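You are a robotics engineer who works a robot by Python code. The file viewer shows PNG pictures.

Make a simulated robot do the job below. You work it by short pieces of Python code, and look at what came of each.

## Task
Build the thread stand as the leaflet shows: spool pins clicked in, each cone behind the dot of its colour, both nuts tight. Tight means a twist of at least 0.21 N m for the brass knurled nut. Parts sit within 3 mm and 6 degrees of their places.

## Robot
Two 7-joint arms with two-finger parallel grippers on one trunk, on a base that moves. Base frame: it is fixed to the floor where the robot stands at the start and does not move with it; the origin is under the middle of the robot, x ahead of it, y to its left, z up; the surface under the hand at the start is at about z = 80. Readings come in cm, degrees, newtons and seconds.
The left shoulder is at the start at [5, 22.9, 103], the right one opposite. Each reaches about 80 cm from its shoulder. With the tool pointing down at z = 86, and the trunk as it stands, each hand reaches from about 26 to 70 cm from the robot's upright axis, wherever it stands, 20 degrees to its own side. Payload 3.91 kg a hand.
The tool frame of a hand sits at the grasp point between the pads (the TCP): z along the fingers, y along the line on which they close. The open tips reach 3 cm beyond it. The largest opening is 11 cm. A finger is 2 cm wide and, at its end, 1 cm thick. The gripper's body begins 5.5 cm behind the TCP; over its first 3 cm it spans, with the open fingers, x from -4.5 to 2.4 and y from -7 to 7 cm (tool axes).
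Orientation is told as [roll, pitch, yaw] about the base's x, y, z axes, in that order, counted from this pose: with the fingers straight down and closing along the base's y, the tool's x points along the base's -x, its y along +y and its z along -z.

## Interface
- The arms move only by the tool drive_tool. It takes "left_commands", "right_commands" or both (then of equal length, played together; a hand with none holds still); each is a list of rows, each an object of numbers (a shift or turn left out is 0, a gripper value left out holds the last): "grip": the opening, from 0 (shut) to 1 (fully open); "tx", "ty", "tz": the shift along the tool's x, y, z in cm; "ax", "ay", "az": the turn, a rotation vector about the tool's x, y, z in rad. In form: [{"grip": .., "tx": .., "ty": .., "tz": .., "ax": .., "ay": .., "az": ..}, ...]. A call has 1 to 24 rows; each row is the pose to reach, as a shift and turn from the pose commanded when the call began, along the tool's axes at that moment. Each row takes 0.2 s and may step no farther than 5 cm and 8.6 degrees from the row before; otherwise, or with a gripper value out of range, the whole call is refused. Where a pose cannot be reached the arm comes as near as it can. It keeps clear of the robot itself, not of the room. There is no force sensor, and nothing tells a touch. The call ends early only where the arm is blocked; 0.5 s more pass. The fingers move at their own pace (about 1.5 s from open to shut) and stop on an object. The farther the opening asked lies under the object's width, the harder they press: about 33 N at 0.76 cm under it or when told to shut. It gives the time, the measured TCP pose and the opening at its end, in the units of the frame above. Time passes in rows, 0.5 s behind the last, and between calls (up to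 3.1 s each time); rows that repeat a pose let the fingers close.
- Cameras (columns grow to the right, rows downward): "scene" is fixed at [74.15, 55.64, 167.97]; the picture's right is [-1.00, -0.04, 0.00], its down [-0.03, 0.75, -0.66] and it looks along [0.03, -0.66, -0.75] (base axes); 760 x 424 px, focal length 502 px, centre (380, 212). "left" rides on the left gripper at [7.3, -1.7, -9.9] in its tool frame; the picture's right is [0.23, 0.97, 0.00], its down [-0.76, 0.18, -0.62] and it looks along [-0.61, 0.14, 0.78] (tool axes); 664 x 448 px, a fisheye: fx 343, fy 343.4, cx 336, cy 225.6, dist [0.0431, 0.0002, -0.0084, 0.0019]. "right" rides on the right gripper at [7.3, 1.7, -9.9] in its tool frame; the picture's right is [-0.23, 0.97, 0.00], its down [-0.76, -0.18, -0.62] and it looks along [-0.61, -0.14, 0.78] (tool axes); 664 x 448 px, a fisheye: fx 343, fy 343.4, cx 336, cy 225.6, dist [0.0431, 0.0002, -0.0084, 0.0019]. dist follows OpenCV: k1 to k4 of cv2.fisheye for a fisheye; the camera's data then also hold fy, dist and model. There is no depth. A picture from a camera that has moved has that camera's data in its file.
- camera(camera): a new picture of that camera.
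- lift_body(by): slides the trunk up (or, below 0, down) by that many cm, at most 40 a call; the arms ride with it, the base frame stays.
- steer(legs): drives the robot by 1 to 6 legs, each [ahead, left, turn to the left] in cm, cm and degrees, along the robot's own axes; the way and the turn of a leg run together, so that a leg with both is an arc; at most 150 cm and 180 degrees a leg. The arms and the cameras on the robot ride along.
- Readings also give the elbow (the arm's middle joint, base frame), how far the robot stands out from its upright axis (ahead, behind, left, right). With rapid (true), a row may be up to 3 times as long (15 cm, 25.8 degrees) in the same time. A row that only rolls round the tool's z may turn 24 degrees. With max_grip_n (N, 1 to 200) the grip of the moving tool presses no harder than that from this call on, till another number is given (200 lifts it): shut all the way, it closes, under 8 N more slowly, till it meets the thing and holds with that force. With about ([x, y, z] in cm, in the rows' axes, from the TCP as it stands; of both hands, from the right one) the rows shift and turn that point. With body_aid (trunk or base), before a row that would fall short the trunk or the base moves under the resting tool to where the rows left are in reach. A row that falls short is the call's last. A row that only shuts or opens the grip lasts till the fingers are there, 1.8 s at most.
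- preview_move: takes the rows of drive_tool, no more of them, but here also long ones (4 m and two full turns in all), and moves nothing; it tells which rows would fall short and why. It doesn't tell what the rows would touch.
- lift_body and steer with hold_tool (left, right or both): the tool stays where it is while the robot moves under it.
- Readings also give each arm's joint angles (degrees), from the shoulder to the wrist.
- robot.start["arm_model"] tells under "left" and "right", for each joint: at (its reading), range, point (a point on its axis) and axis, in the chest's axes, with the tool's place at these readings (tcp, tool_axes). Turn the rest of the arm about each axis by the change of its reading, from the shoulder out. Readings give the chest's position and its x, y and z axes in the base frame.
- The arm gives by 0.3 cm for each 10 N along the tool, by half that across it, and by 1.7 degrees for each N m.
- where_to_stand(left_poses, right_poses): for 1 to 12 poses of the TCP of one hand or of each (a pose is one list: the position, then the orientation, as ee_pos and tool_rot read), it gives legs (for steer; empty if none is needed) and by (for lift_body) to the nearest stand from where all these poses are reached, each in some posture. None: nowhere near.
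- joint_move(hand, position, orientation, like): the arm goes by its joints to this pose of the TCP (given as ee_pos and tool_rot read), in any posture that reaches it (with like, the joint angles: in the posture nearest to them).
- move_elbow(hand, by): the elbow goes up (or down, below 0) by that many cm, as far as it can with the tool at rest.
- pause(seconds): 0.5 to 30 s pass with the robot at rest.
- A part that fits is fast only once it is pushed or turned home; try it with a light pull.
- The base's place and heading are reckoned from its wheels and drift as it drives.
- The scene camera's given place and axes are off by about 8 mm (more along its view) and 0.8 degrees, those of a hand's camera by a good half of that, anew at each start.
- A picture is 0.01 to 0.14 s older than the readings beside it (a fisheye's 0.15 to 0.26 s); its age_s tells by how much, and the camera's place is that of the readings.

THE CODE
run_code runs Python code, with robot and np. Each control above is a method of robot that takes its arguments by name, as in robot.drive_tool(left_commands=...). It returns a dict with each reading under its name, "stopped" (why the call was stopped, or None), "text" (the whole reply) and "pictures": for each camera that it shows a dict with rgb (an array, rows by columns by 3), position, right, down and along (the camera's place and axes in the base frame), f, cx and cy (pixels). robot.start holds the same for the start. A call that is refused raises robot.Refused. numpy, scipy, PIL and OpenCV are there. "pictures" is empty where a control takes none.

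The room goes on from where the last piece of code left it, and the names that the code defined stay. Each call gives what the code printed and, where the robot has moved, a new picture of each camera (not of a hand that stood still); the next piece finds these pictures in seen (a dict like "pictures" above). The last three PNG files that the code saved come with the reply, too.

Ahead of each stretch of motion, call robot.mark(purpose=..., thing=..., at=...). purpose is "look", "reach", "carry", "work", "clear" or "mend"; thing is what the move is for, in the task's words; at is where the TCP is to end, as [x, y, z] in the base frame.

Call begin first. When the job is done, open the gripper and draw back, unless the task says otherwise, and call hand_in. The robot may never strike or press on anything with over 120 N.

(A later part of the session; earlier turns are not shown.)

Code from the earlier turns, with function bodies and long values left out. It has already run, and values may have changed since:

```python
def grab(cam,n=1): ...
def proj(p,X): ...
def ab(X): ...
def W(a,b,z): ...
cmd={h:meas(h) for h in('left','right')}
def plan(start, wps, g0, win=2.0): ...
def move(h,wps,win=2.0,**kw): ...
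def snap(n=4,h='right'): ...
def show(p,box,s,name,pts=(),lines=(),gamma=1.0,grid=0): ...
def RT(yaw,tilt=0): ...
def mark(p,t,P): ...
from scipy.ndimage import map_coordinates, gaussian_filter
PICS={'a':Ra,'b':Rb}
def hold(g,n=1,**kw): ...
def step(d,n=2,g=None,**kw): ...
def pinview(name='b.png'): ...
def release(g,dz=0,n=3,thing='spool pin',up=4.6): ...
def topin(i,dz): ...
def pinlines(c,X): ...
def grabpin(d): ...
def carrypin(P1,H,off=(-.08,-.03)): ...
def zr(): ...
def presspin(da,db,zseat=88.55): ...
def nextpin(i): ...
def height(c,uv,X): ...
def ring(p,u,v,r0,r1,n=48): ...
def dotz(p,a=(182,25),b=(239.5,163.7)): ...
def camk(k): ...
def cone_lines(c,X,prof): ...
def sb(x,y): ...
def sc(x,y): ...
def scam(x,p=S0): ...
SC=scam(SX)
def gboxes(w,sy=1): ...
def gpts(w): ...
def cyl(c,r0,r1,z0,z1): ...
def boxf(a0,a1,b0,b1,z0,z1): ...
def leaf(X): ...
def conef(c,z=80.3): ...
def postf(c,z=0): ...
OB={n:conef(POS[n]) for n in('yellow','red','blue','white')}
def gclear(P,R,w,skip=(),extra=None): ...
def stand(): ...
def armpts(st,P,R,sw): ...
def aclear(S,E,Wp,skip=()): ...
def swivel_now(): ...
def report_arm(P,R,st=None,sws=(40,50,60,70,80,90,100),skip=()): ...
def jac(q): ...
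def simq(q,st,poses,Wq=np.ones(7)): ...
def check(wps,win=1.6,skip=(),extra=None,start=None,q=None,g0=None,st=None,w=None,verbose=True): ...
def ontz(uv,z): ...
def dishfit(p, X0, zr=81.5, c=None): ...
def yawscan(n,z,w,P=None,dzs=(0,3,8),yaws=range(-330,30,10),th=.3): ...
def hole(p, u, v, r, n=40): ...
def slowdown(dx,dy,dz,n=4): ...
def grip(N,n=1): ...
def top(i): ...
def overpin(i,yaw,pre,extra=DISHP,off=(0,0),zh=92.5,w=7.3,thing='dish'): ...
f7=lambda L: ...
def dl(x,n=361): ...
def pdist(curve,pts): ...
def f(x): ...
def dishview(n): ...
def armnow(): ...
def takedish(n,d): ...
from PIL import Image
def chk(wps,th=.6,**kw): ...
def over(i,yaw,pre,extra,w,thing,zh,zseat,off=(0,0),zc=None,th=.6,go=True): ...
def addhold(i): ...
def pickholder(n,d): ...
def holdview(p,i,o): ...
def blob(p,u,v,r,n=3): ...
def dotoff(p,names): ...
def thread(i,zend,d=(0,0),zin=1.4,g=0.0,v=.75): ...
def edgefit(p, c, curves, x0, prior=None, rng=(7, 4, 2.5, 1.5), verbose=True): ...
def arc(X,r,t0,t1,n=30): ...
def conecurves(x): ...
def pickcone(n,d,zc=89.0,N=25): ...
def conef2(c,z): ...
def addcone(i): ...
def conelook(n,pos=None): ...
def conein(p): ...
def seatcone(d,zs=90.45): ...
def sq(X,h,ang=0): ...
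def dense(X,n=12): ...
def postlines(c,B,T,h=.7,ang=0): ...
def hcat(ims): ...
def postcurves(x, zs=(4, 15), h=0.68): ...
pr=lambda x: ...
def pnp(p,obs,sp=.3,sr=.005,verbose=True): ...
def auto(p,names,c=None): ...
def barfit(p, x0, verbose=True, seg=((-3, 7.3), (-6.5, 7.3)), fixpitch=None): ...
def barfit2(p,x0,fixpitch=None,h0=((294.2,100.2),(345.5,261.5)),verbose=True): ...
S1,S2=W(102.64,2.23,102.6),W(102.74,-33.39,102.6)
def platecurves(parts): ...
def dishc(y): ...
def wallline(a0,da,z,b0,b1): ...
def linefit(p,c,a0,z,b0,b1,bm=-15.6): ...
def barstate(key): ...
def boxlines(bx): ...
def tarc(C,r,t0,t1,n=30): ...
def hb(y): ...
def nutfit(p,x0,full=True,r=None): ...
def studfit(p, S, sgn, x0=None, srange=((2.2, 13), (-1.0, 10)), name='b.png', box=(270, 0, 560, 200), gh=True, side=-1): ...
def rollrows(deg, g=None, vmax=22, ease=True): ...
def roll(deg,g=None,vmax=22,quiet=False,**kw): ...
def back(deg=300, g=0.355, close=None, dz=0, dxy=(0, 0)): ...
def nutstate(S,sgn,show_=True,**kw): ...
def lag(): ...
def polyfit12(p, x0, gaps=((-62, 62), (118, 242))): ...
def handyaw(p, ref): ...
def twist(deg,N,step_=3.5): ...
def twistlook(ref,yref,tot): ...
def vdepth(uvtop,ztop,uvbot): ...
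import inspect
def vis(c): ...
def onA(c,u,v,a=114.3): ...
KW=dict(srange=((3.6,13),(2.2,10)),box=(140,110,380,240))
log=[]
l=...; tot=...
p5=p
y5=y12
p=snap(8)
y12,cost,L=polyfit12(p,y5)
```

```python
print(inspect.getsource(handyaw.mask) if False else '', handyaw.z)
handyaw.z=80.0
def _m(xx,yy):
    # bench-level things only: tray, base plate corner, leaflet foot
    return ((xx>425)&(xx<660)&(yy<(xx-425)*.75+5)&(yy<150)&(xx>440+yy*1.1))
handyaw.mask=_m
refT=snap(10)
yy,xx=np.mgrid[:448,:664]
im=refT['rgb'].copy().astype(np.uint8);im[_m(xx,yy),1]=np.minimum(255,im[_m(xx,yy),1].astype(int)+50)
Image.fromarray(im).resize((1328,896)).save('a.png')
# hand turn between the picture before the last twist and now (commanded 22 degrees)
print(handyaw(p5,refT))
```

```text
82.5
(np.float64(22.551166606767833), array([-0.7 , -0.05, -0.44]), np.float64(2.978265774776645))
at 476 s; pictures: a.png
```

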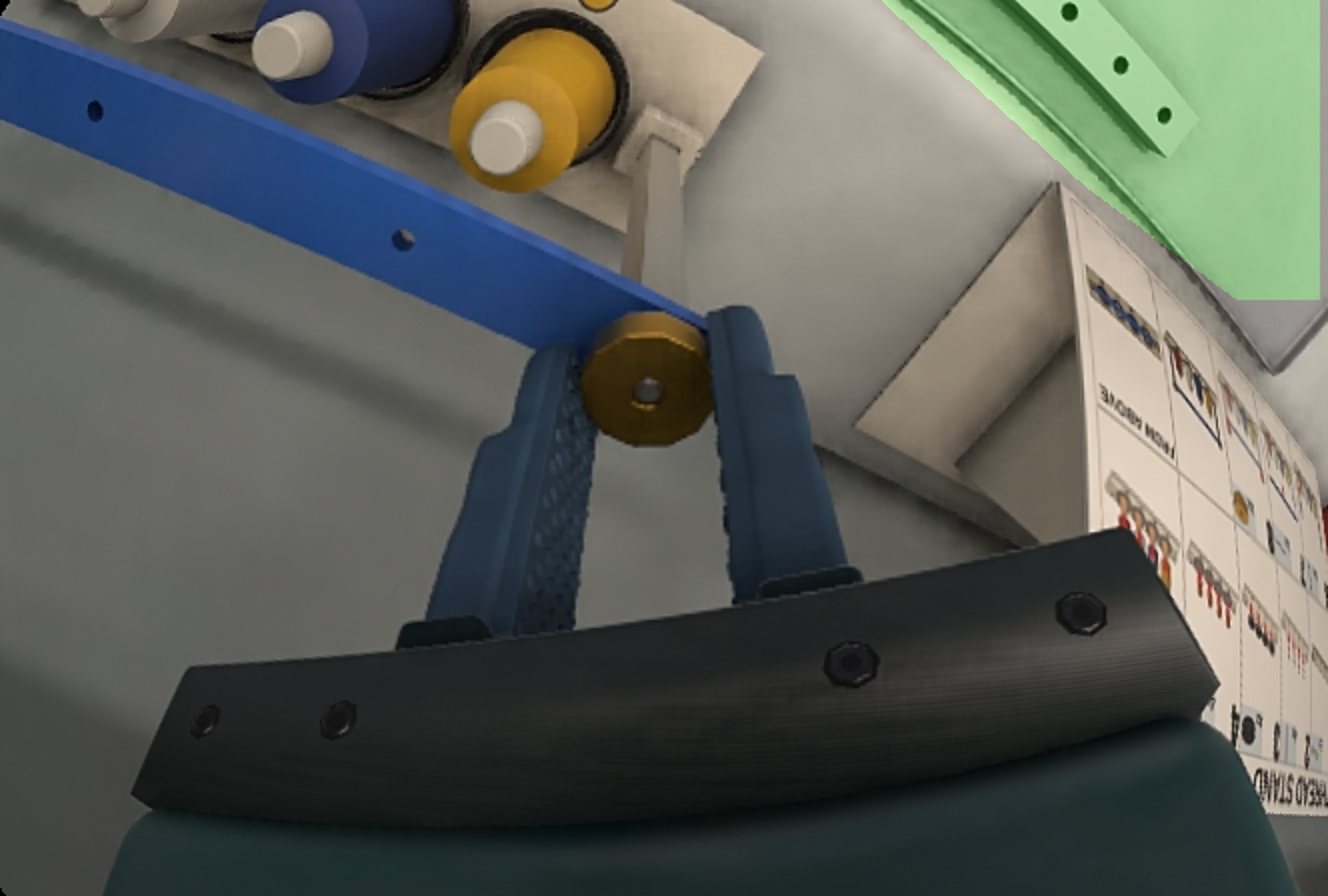

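```python
l0=lag()
mark('clear','knurled nut (left)',W(92,0,104))
hold(.355,2)
l1=lag();pO=snap(10)
print('lag',l0,l1)
def _m2(xx,yy):
    return _m(xx,yy)|((yy<95)&(xx>290)&(xx<400)&~((xx>305)&(xx<350)&(yy>60)))
for m_,z_ in((_m,80.8),(_m2,81.2)):
    handyaw.mask=m_;handyaw.z=z_
    print(handyaw(pO,refT))
y12b,cost,L=polyfit12(pO,y12,gaps=((0,180),(180,360)));print(y12b,cost)
show(pO,(270,130,385,240),8,'a.png',grid=10,gamma=.7,lines=L)
```

```text
t=477.2 right abz=[102.77   2.33 104.54] rpy=[0.1, 0.0, 16.6] w=3.88 err(abz)=[ 0.05 -0.03 -0.26] erot=[ 0.1   0.03 -0.2 ] q=[25.7, 91.2, -10.4, 56.6, -97.4, 103.4, 165.9] elbow=[ 75.92  -9.22 117.06] chest=[ 25.45  10.95 115.81] stop=None
lag (np.float64(0.39999959384269745), 2.68) (np.float64(-0.19999994923040773), 3.88)
(np.float64(-2.943256738762883), array([-2.51, -1.31,  0.8 ]), np.float64(2.4108944784335904))
(np.float64(-2.5935522162675575), array([ 0.07, -0.05, -0.07]), np.float64(1.7857063082833307))
[-0.14 -0.04  2.16 24.27] 0.42021291038668684
at 477 s; pictures: scene, right, a.png
```

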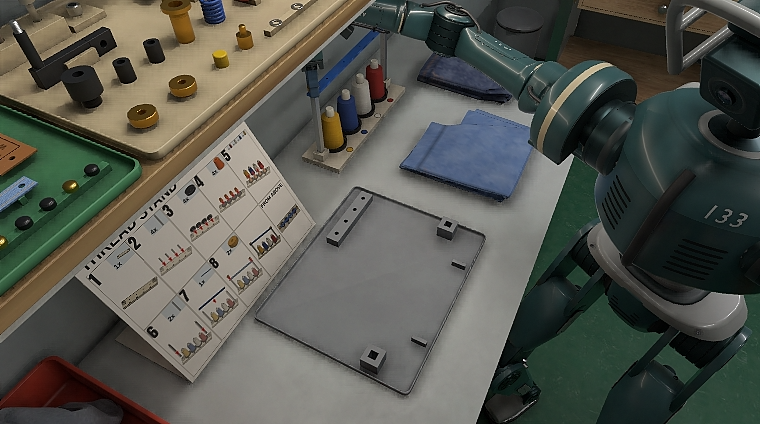

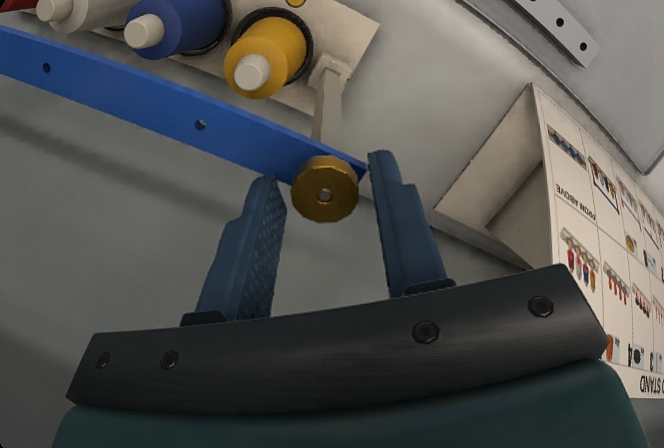

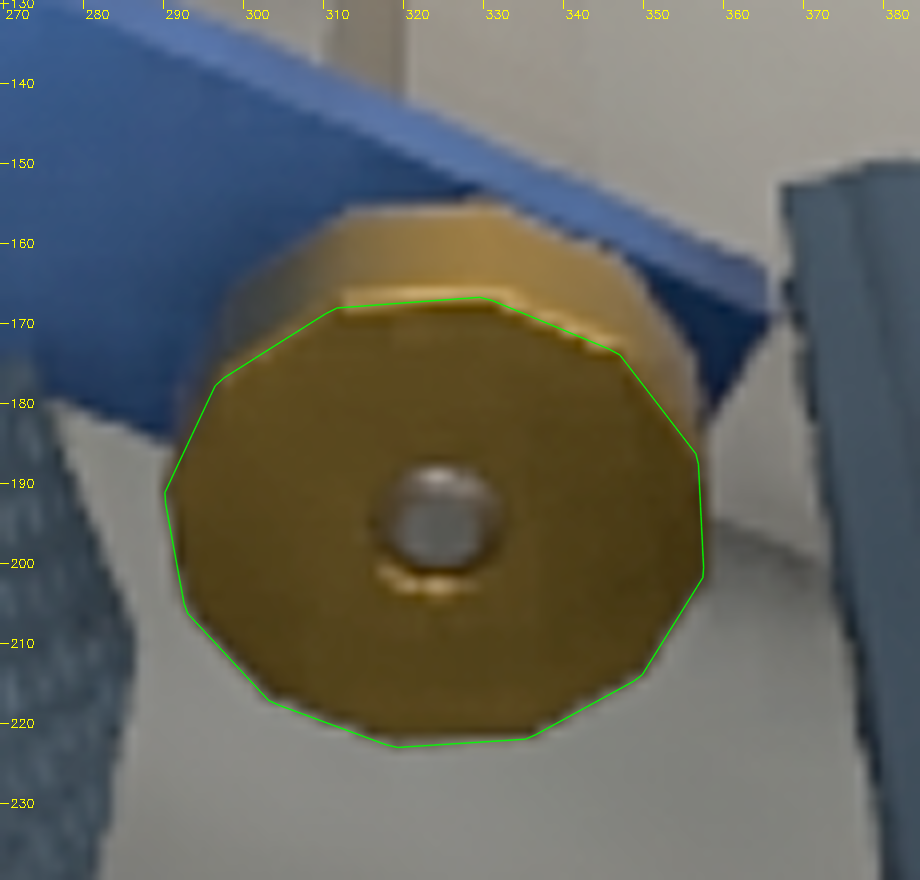

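```python
P0,R0=cmd['right'];a0=ab(P0)
OB['nut1']=[cyl((a0[0]+.05,a0[1]),1.4,1.4,101.2,102.6)]
w1=[dict(P=W(a0[0],a0[1],106.7),v=1.2),dict(n=.4),dict(P=W(96.5,1,106.5),R=RT(50),v=3.0),dict(P=W(89,-5,101.5),R=RT(70)),dict(P=W(79,-12,98),R=RT(85),g=.6),dict(n=.5)]
for P,R,g in plan(cmd['right'],w1,.355,1.6): print(ab(P),round(g,2),gclear(P,R,g*11))
o=check(w1)
```

```text
[102.72   2.36 105.19] 0.35 (0.52, 'nut1')
[102.72   2.36 106.19] 0.35 (0.78, 'nut1')
[101.86   2.17 106.65] 0.35 (1.06, 'nut1')
[ 99.32   1.62 106.59] 0.35 (1.13, 'nut1')
[ 96.43   0.63 106.11] 0.35 (2.85, 'Bar')
[ 93.69  -1.25 104.62] 0.35 (4.76, 'Bar')
[ 90.8   -3.56 102.71] 0.35 (7.2, 'Bar')
[ 87.75  -5.86 101.11] 0.6 (8.08, 'shelf')
[84.49 -8.16 99.92] 0.6 (9.18, 'shelf')
[ 81.23 -10.44  98.78] 0.6 (10.32, 'shelf')
[ 79.28 -11.8   98.1 ] 0.6 (11.0, 'shelf')
[ 79. -12.  98.] 0.6 (11.1, 'shelf')
12 rows; hand (0.52, 'nut1', 0) arm (2.6, 'shelf', 5) joint margin (-1, 11) reach 55.6 end q [ 64. 148. -88. 117. -75.  70. 124.] elbow [ 53.2 -24.  126.8]
at 477 s; pictures: none, as the robot has not moved
```

```python
for e in[(84,-6,98),(82,-3,97),(80,0,96),(78,4,96),(76,8,96)]:
    w1=[dict(P=W(a0[0],a0[1],106.7),v=1.2),dict(n=.4),dict(P=W(96.5,1.5,106.4),R=RT(50),v=3.0),dict(P=W(90,(e[1]+1.5)/2,101.5),R=RT(65)),dict(P=W(*e),R=RT(80),g=.6),dict(n=.5)]
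    print(e,proj(SC,W(*e)).round(0),proj(SC,W(e[0],e[1],e[2]+15)).round(0),end=' ');o=check(w1)
print(proj(SC,W(97,-36,82)),proj(SC,W(97,5,82)))
```

```text
(84, -6, 98) [403. 106.] [406.  47.] 11 rows; hand (0.52, 'nut1', 0) arm (2.4, 'shelf', 5) joint margin (6, 0) reach 55.6 end q [ 57. 135. -80. 112. -73.  69. 137.] elbow [ 60.3 -21.4 127.3]
(82, -3, 97) [405. 119.] [408.  60.] 11 rows; hand (0.52, 'nut1', 0) arm (2.5, 'shelf', 5) joint margin (6, 0) reach 55.6 end q [ 55. 134. -79. 118. -75.  66. 144.] elbow [ 60.9 -21.  127.7]
(80, 0, 96) [407. 133.] [411.  74.] 11 rows; hand (0.52, 'nut1', 0) arm (2.6, 'shelf', 4) joint margin (6, 0) reach 55.6 end q [ 54. 132. -78. 124. -78.  64. 153.] elbow [ 61.9 -20.4 127.7]
(78, 4, 96) [408. 146.] [411.  87.] 12 rows; hand (0.52, 'nut1', 0) arm (2.6, 'shelf', 4) joint margin (6, 0) reach 55.6 end q [ 50. 129. -72. 129. -79.  64. 163.] elbow [ 63.8 -19.2 127.8]
(76, 8, 96) [409. 160.] [412. 101.] 12 rows; hand (0.52, 'nut1', 0) arm (3.1, 'shelf', 2) joint margin (-2, 11) reach 55.6 end q [ 50. 123. -67. 133. -82.  68. 174.] elbow [ 66.3 -18.2 126.1]
[404.42  83.21] [334.56 167.86]
at 477 s; pictures: none, as the robot has not moved
```

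```python
e=(81,-2,95)
w1=[dict(P=W(a0[0],a0[1],106.6),v=1.2),dict(n=.4),dict(P=W(97.5,1.5,106.2),R=RT(50),v=3.0),dict(P=W(91,0,100.5),R=RT(65)),dict(P=W(*e),R=RT(85),g=.6),dict(n=.5)]
import io,contextlib,re
buf=io.StringIO()
with contextlib.redirect_stdout(buf): chk(w1,th=.4)
print(buf.getvalue())
armc=float(re.search(r"arm \(([-\d.]+)",buf.getvalue()).group(1));assert armc>2.3
mark('clear','knurled nut (left)',W(*e))
move('right',w1,win=1.6)
pF=grab('scene',12);PICS['final']=pF
show(pF,(280,0,440,185),6,'a.png',gamma=.75)
```

```text
11 rows; hand (0.52, 'nut1', 0) arm (3.1, 'shelf', 4) joint margin (6, 0) reach 55.6 end q [ 54. 133. -81. 121. -78.  63. 143.] elbow [ 61.7 -20.7 127.5]

t=479.7 right abz=[81.04 -2.05 94.89] rpy=[-0.1, 0.0, 61.0] w=6.58 err(abz)=[ 0.04 -0.05 -0.11] erot=[-0.05 -0.09  0.2 ] q=[51.4, 131.9, -80.5, 120.3, -77.3, 60.3, 143.5] elbow=[ 62.21 -20.54 128.14] chest=[ 25.29  10.86 116.15] stop=None
at 480 s; pictures: scene, right, a.png
```

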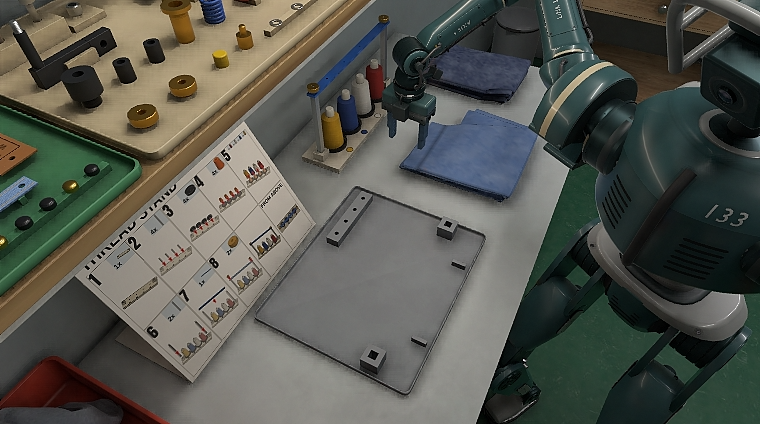

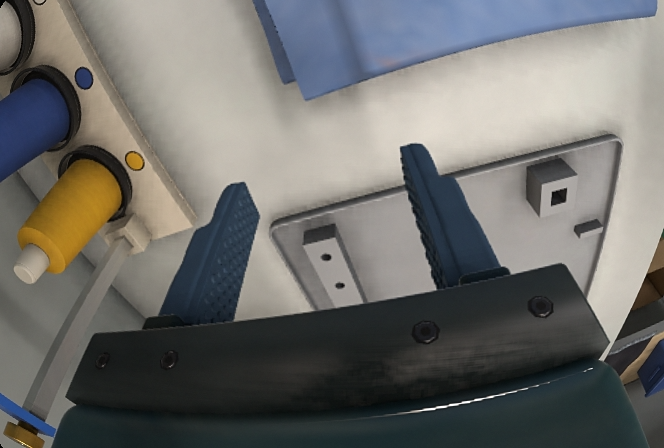

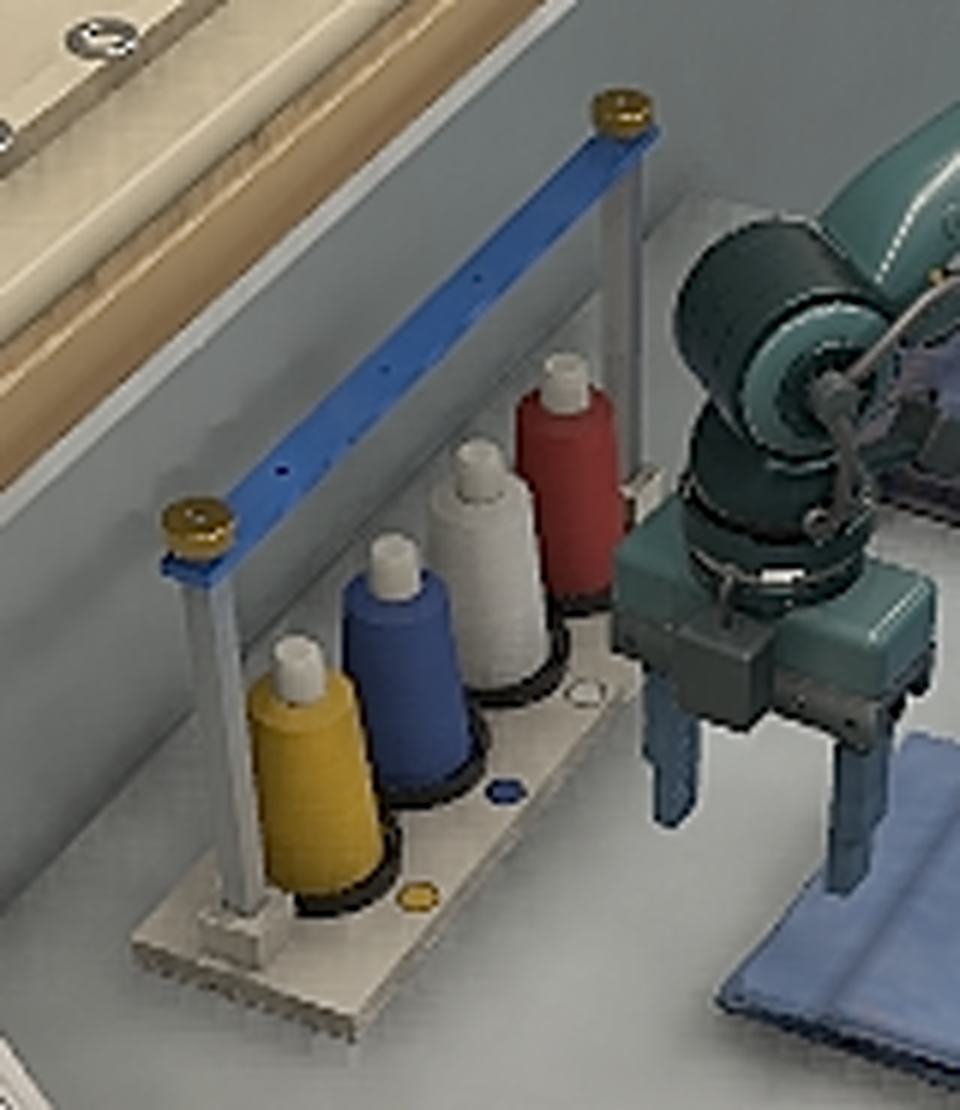

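```python
p=snap(12)
show(p,(0,375,90,448),11,'a.png',gamma=.7)
s0=robot.start['pictures']['scene']['rgb'].astype(float);s1=pF['rgb'].astype(float)
s0=s0*np.median(s1.reshape(-1,3),0)/np.median(s0.reshape(-1,3),0)
d=np.clip(np.abs(gaussian_filter(s1-s0,(0.7,0.7,0))).max(2)*4,0,255).astype(np.uint8)
Image.fromarray(d).resize((1520,848)).save('b.png')
show(pF,(70,110,330,390),4,'c.png',gamma=.8)
```

```text
at 480 s; pictures: a.png, b.png, c.png
```

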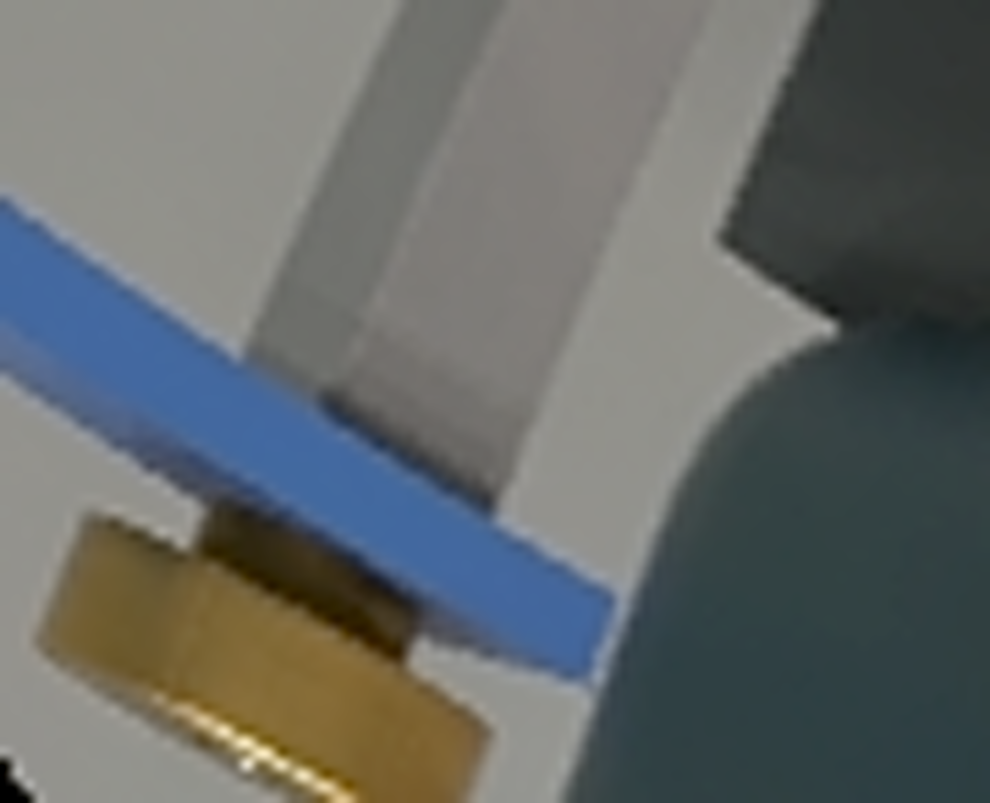

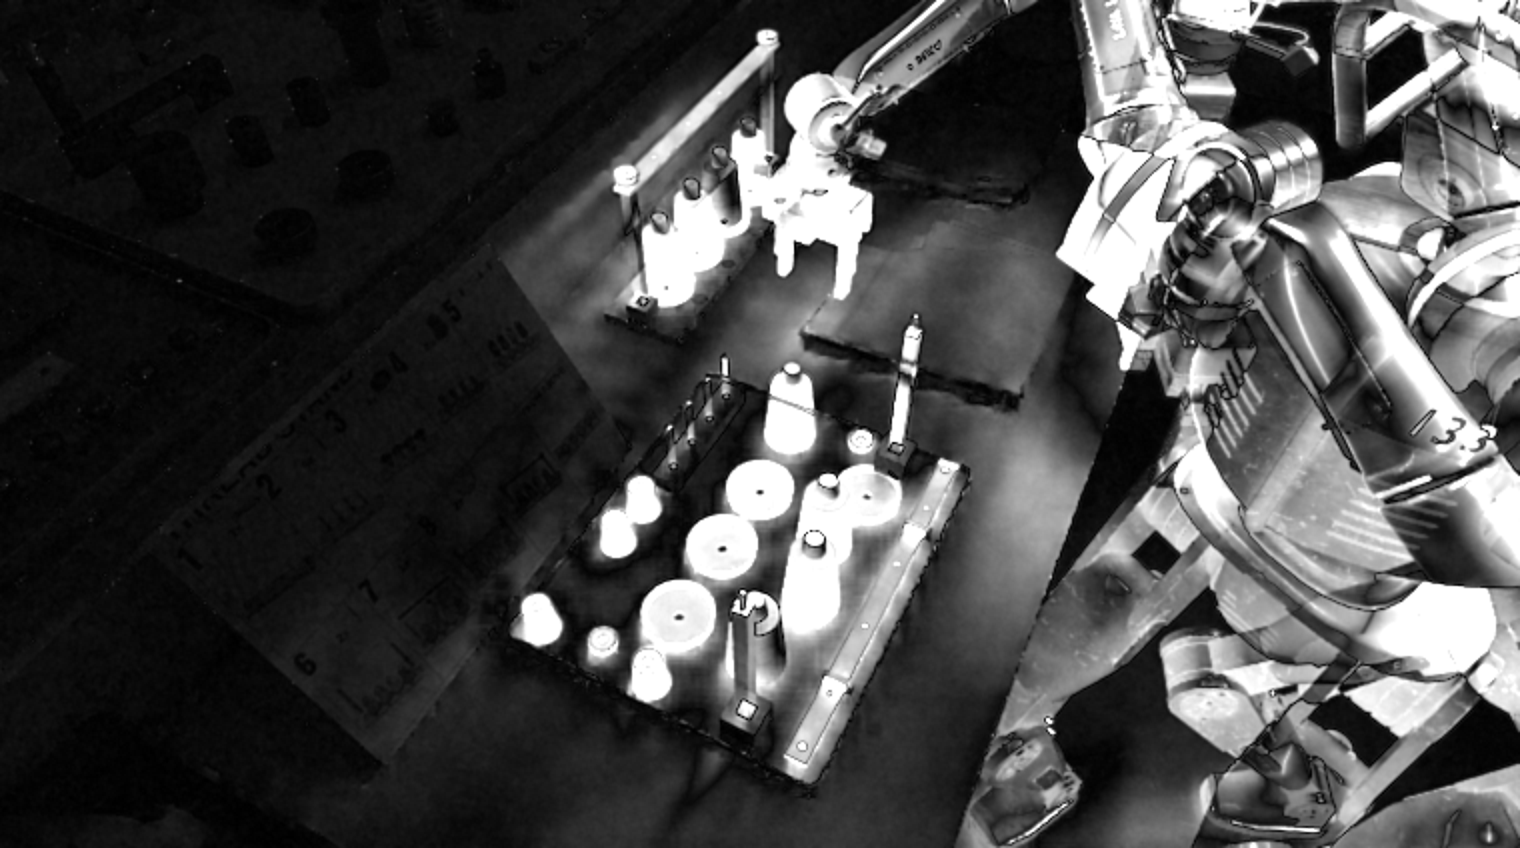

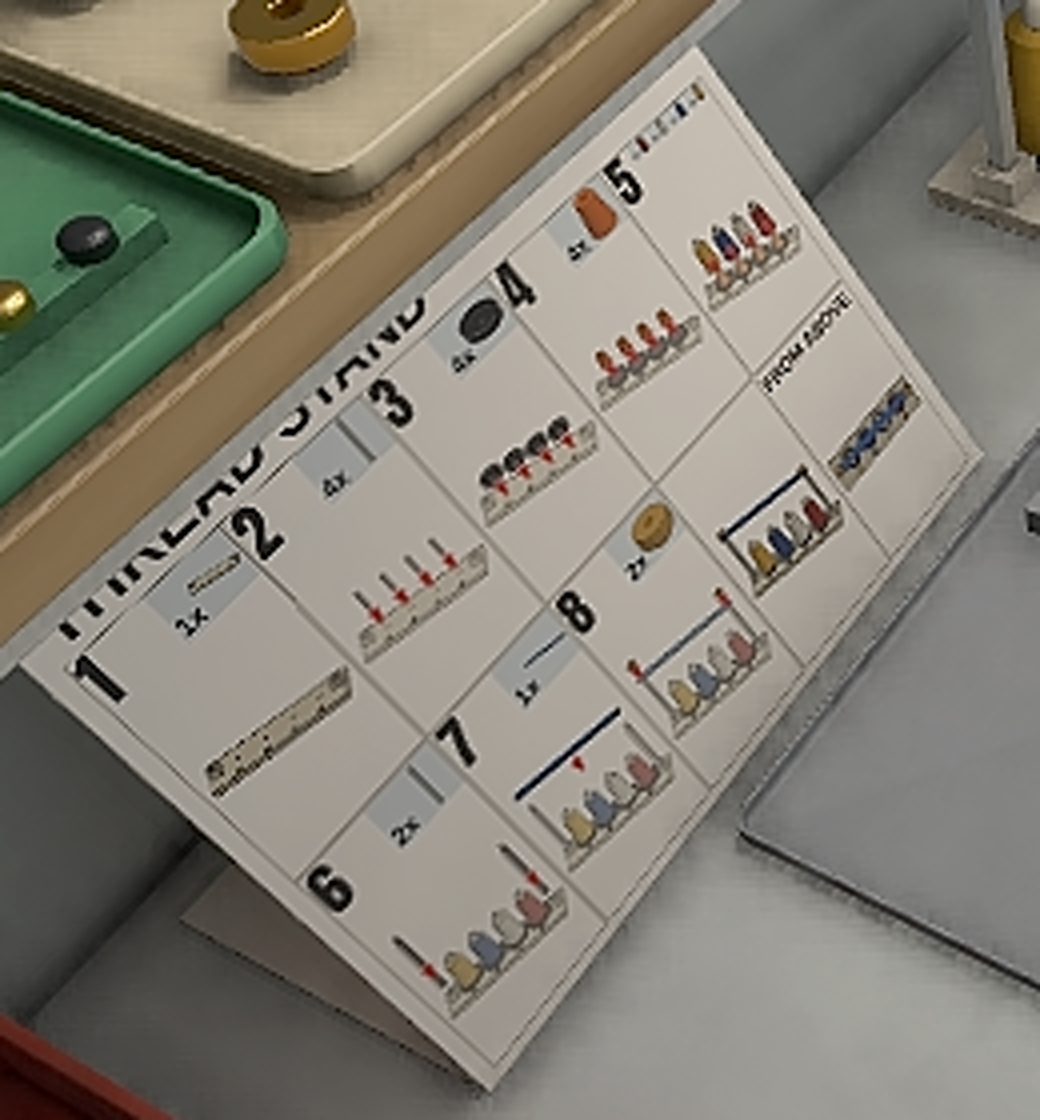

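Request:
hand_in()

```text
Handed in.
```

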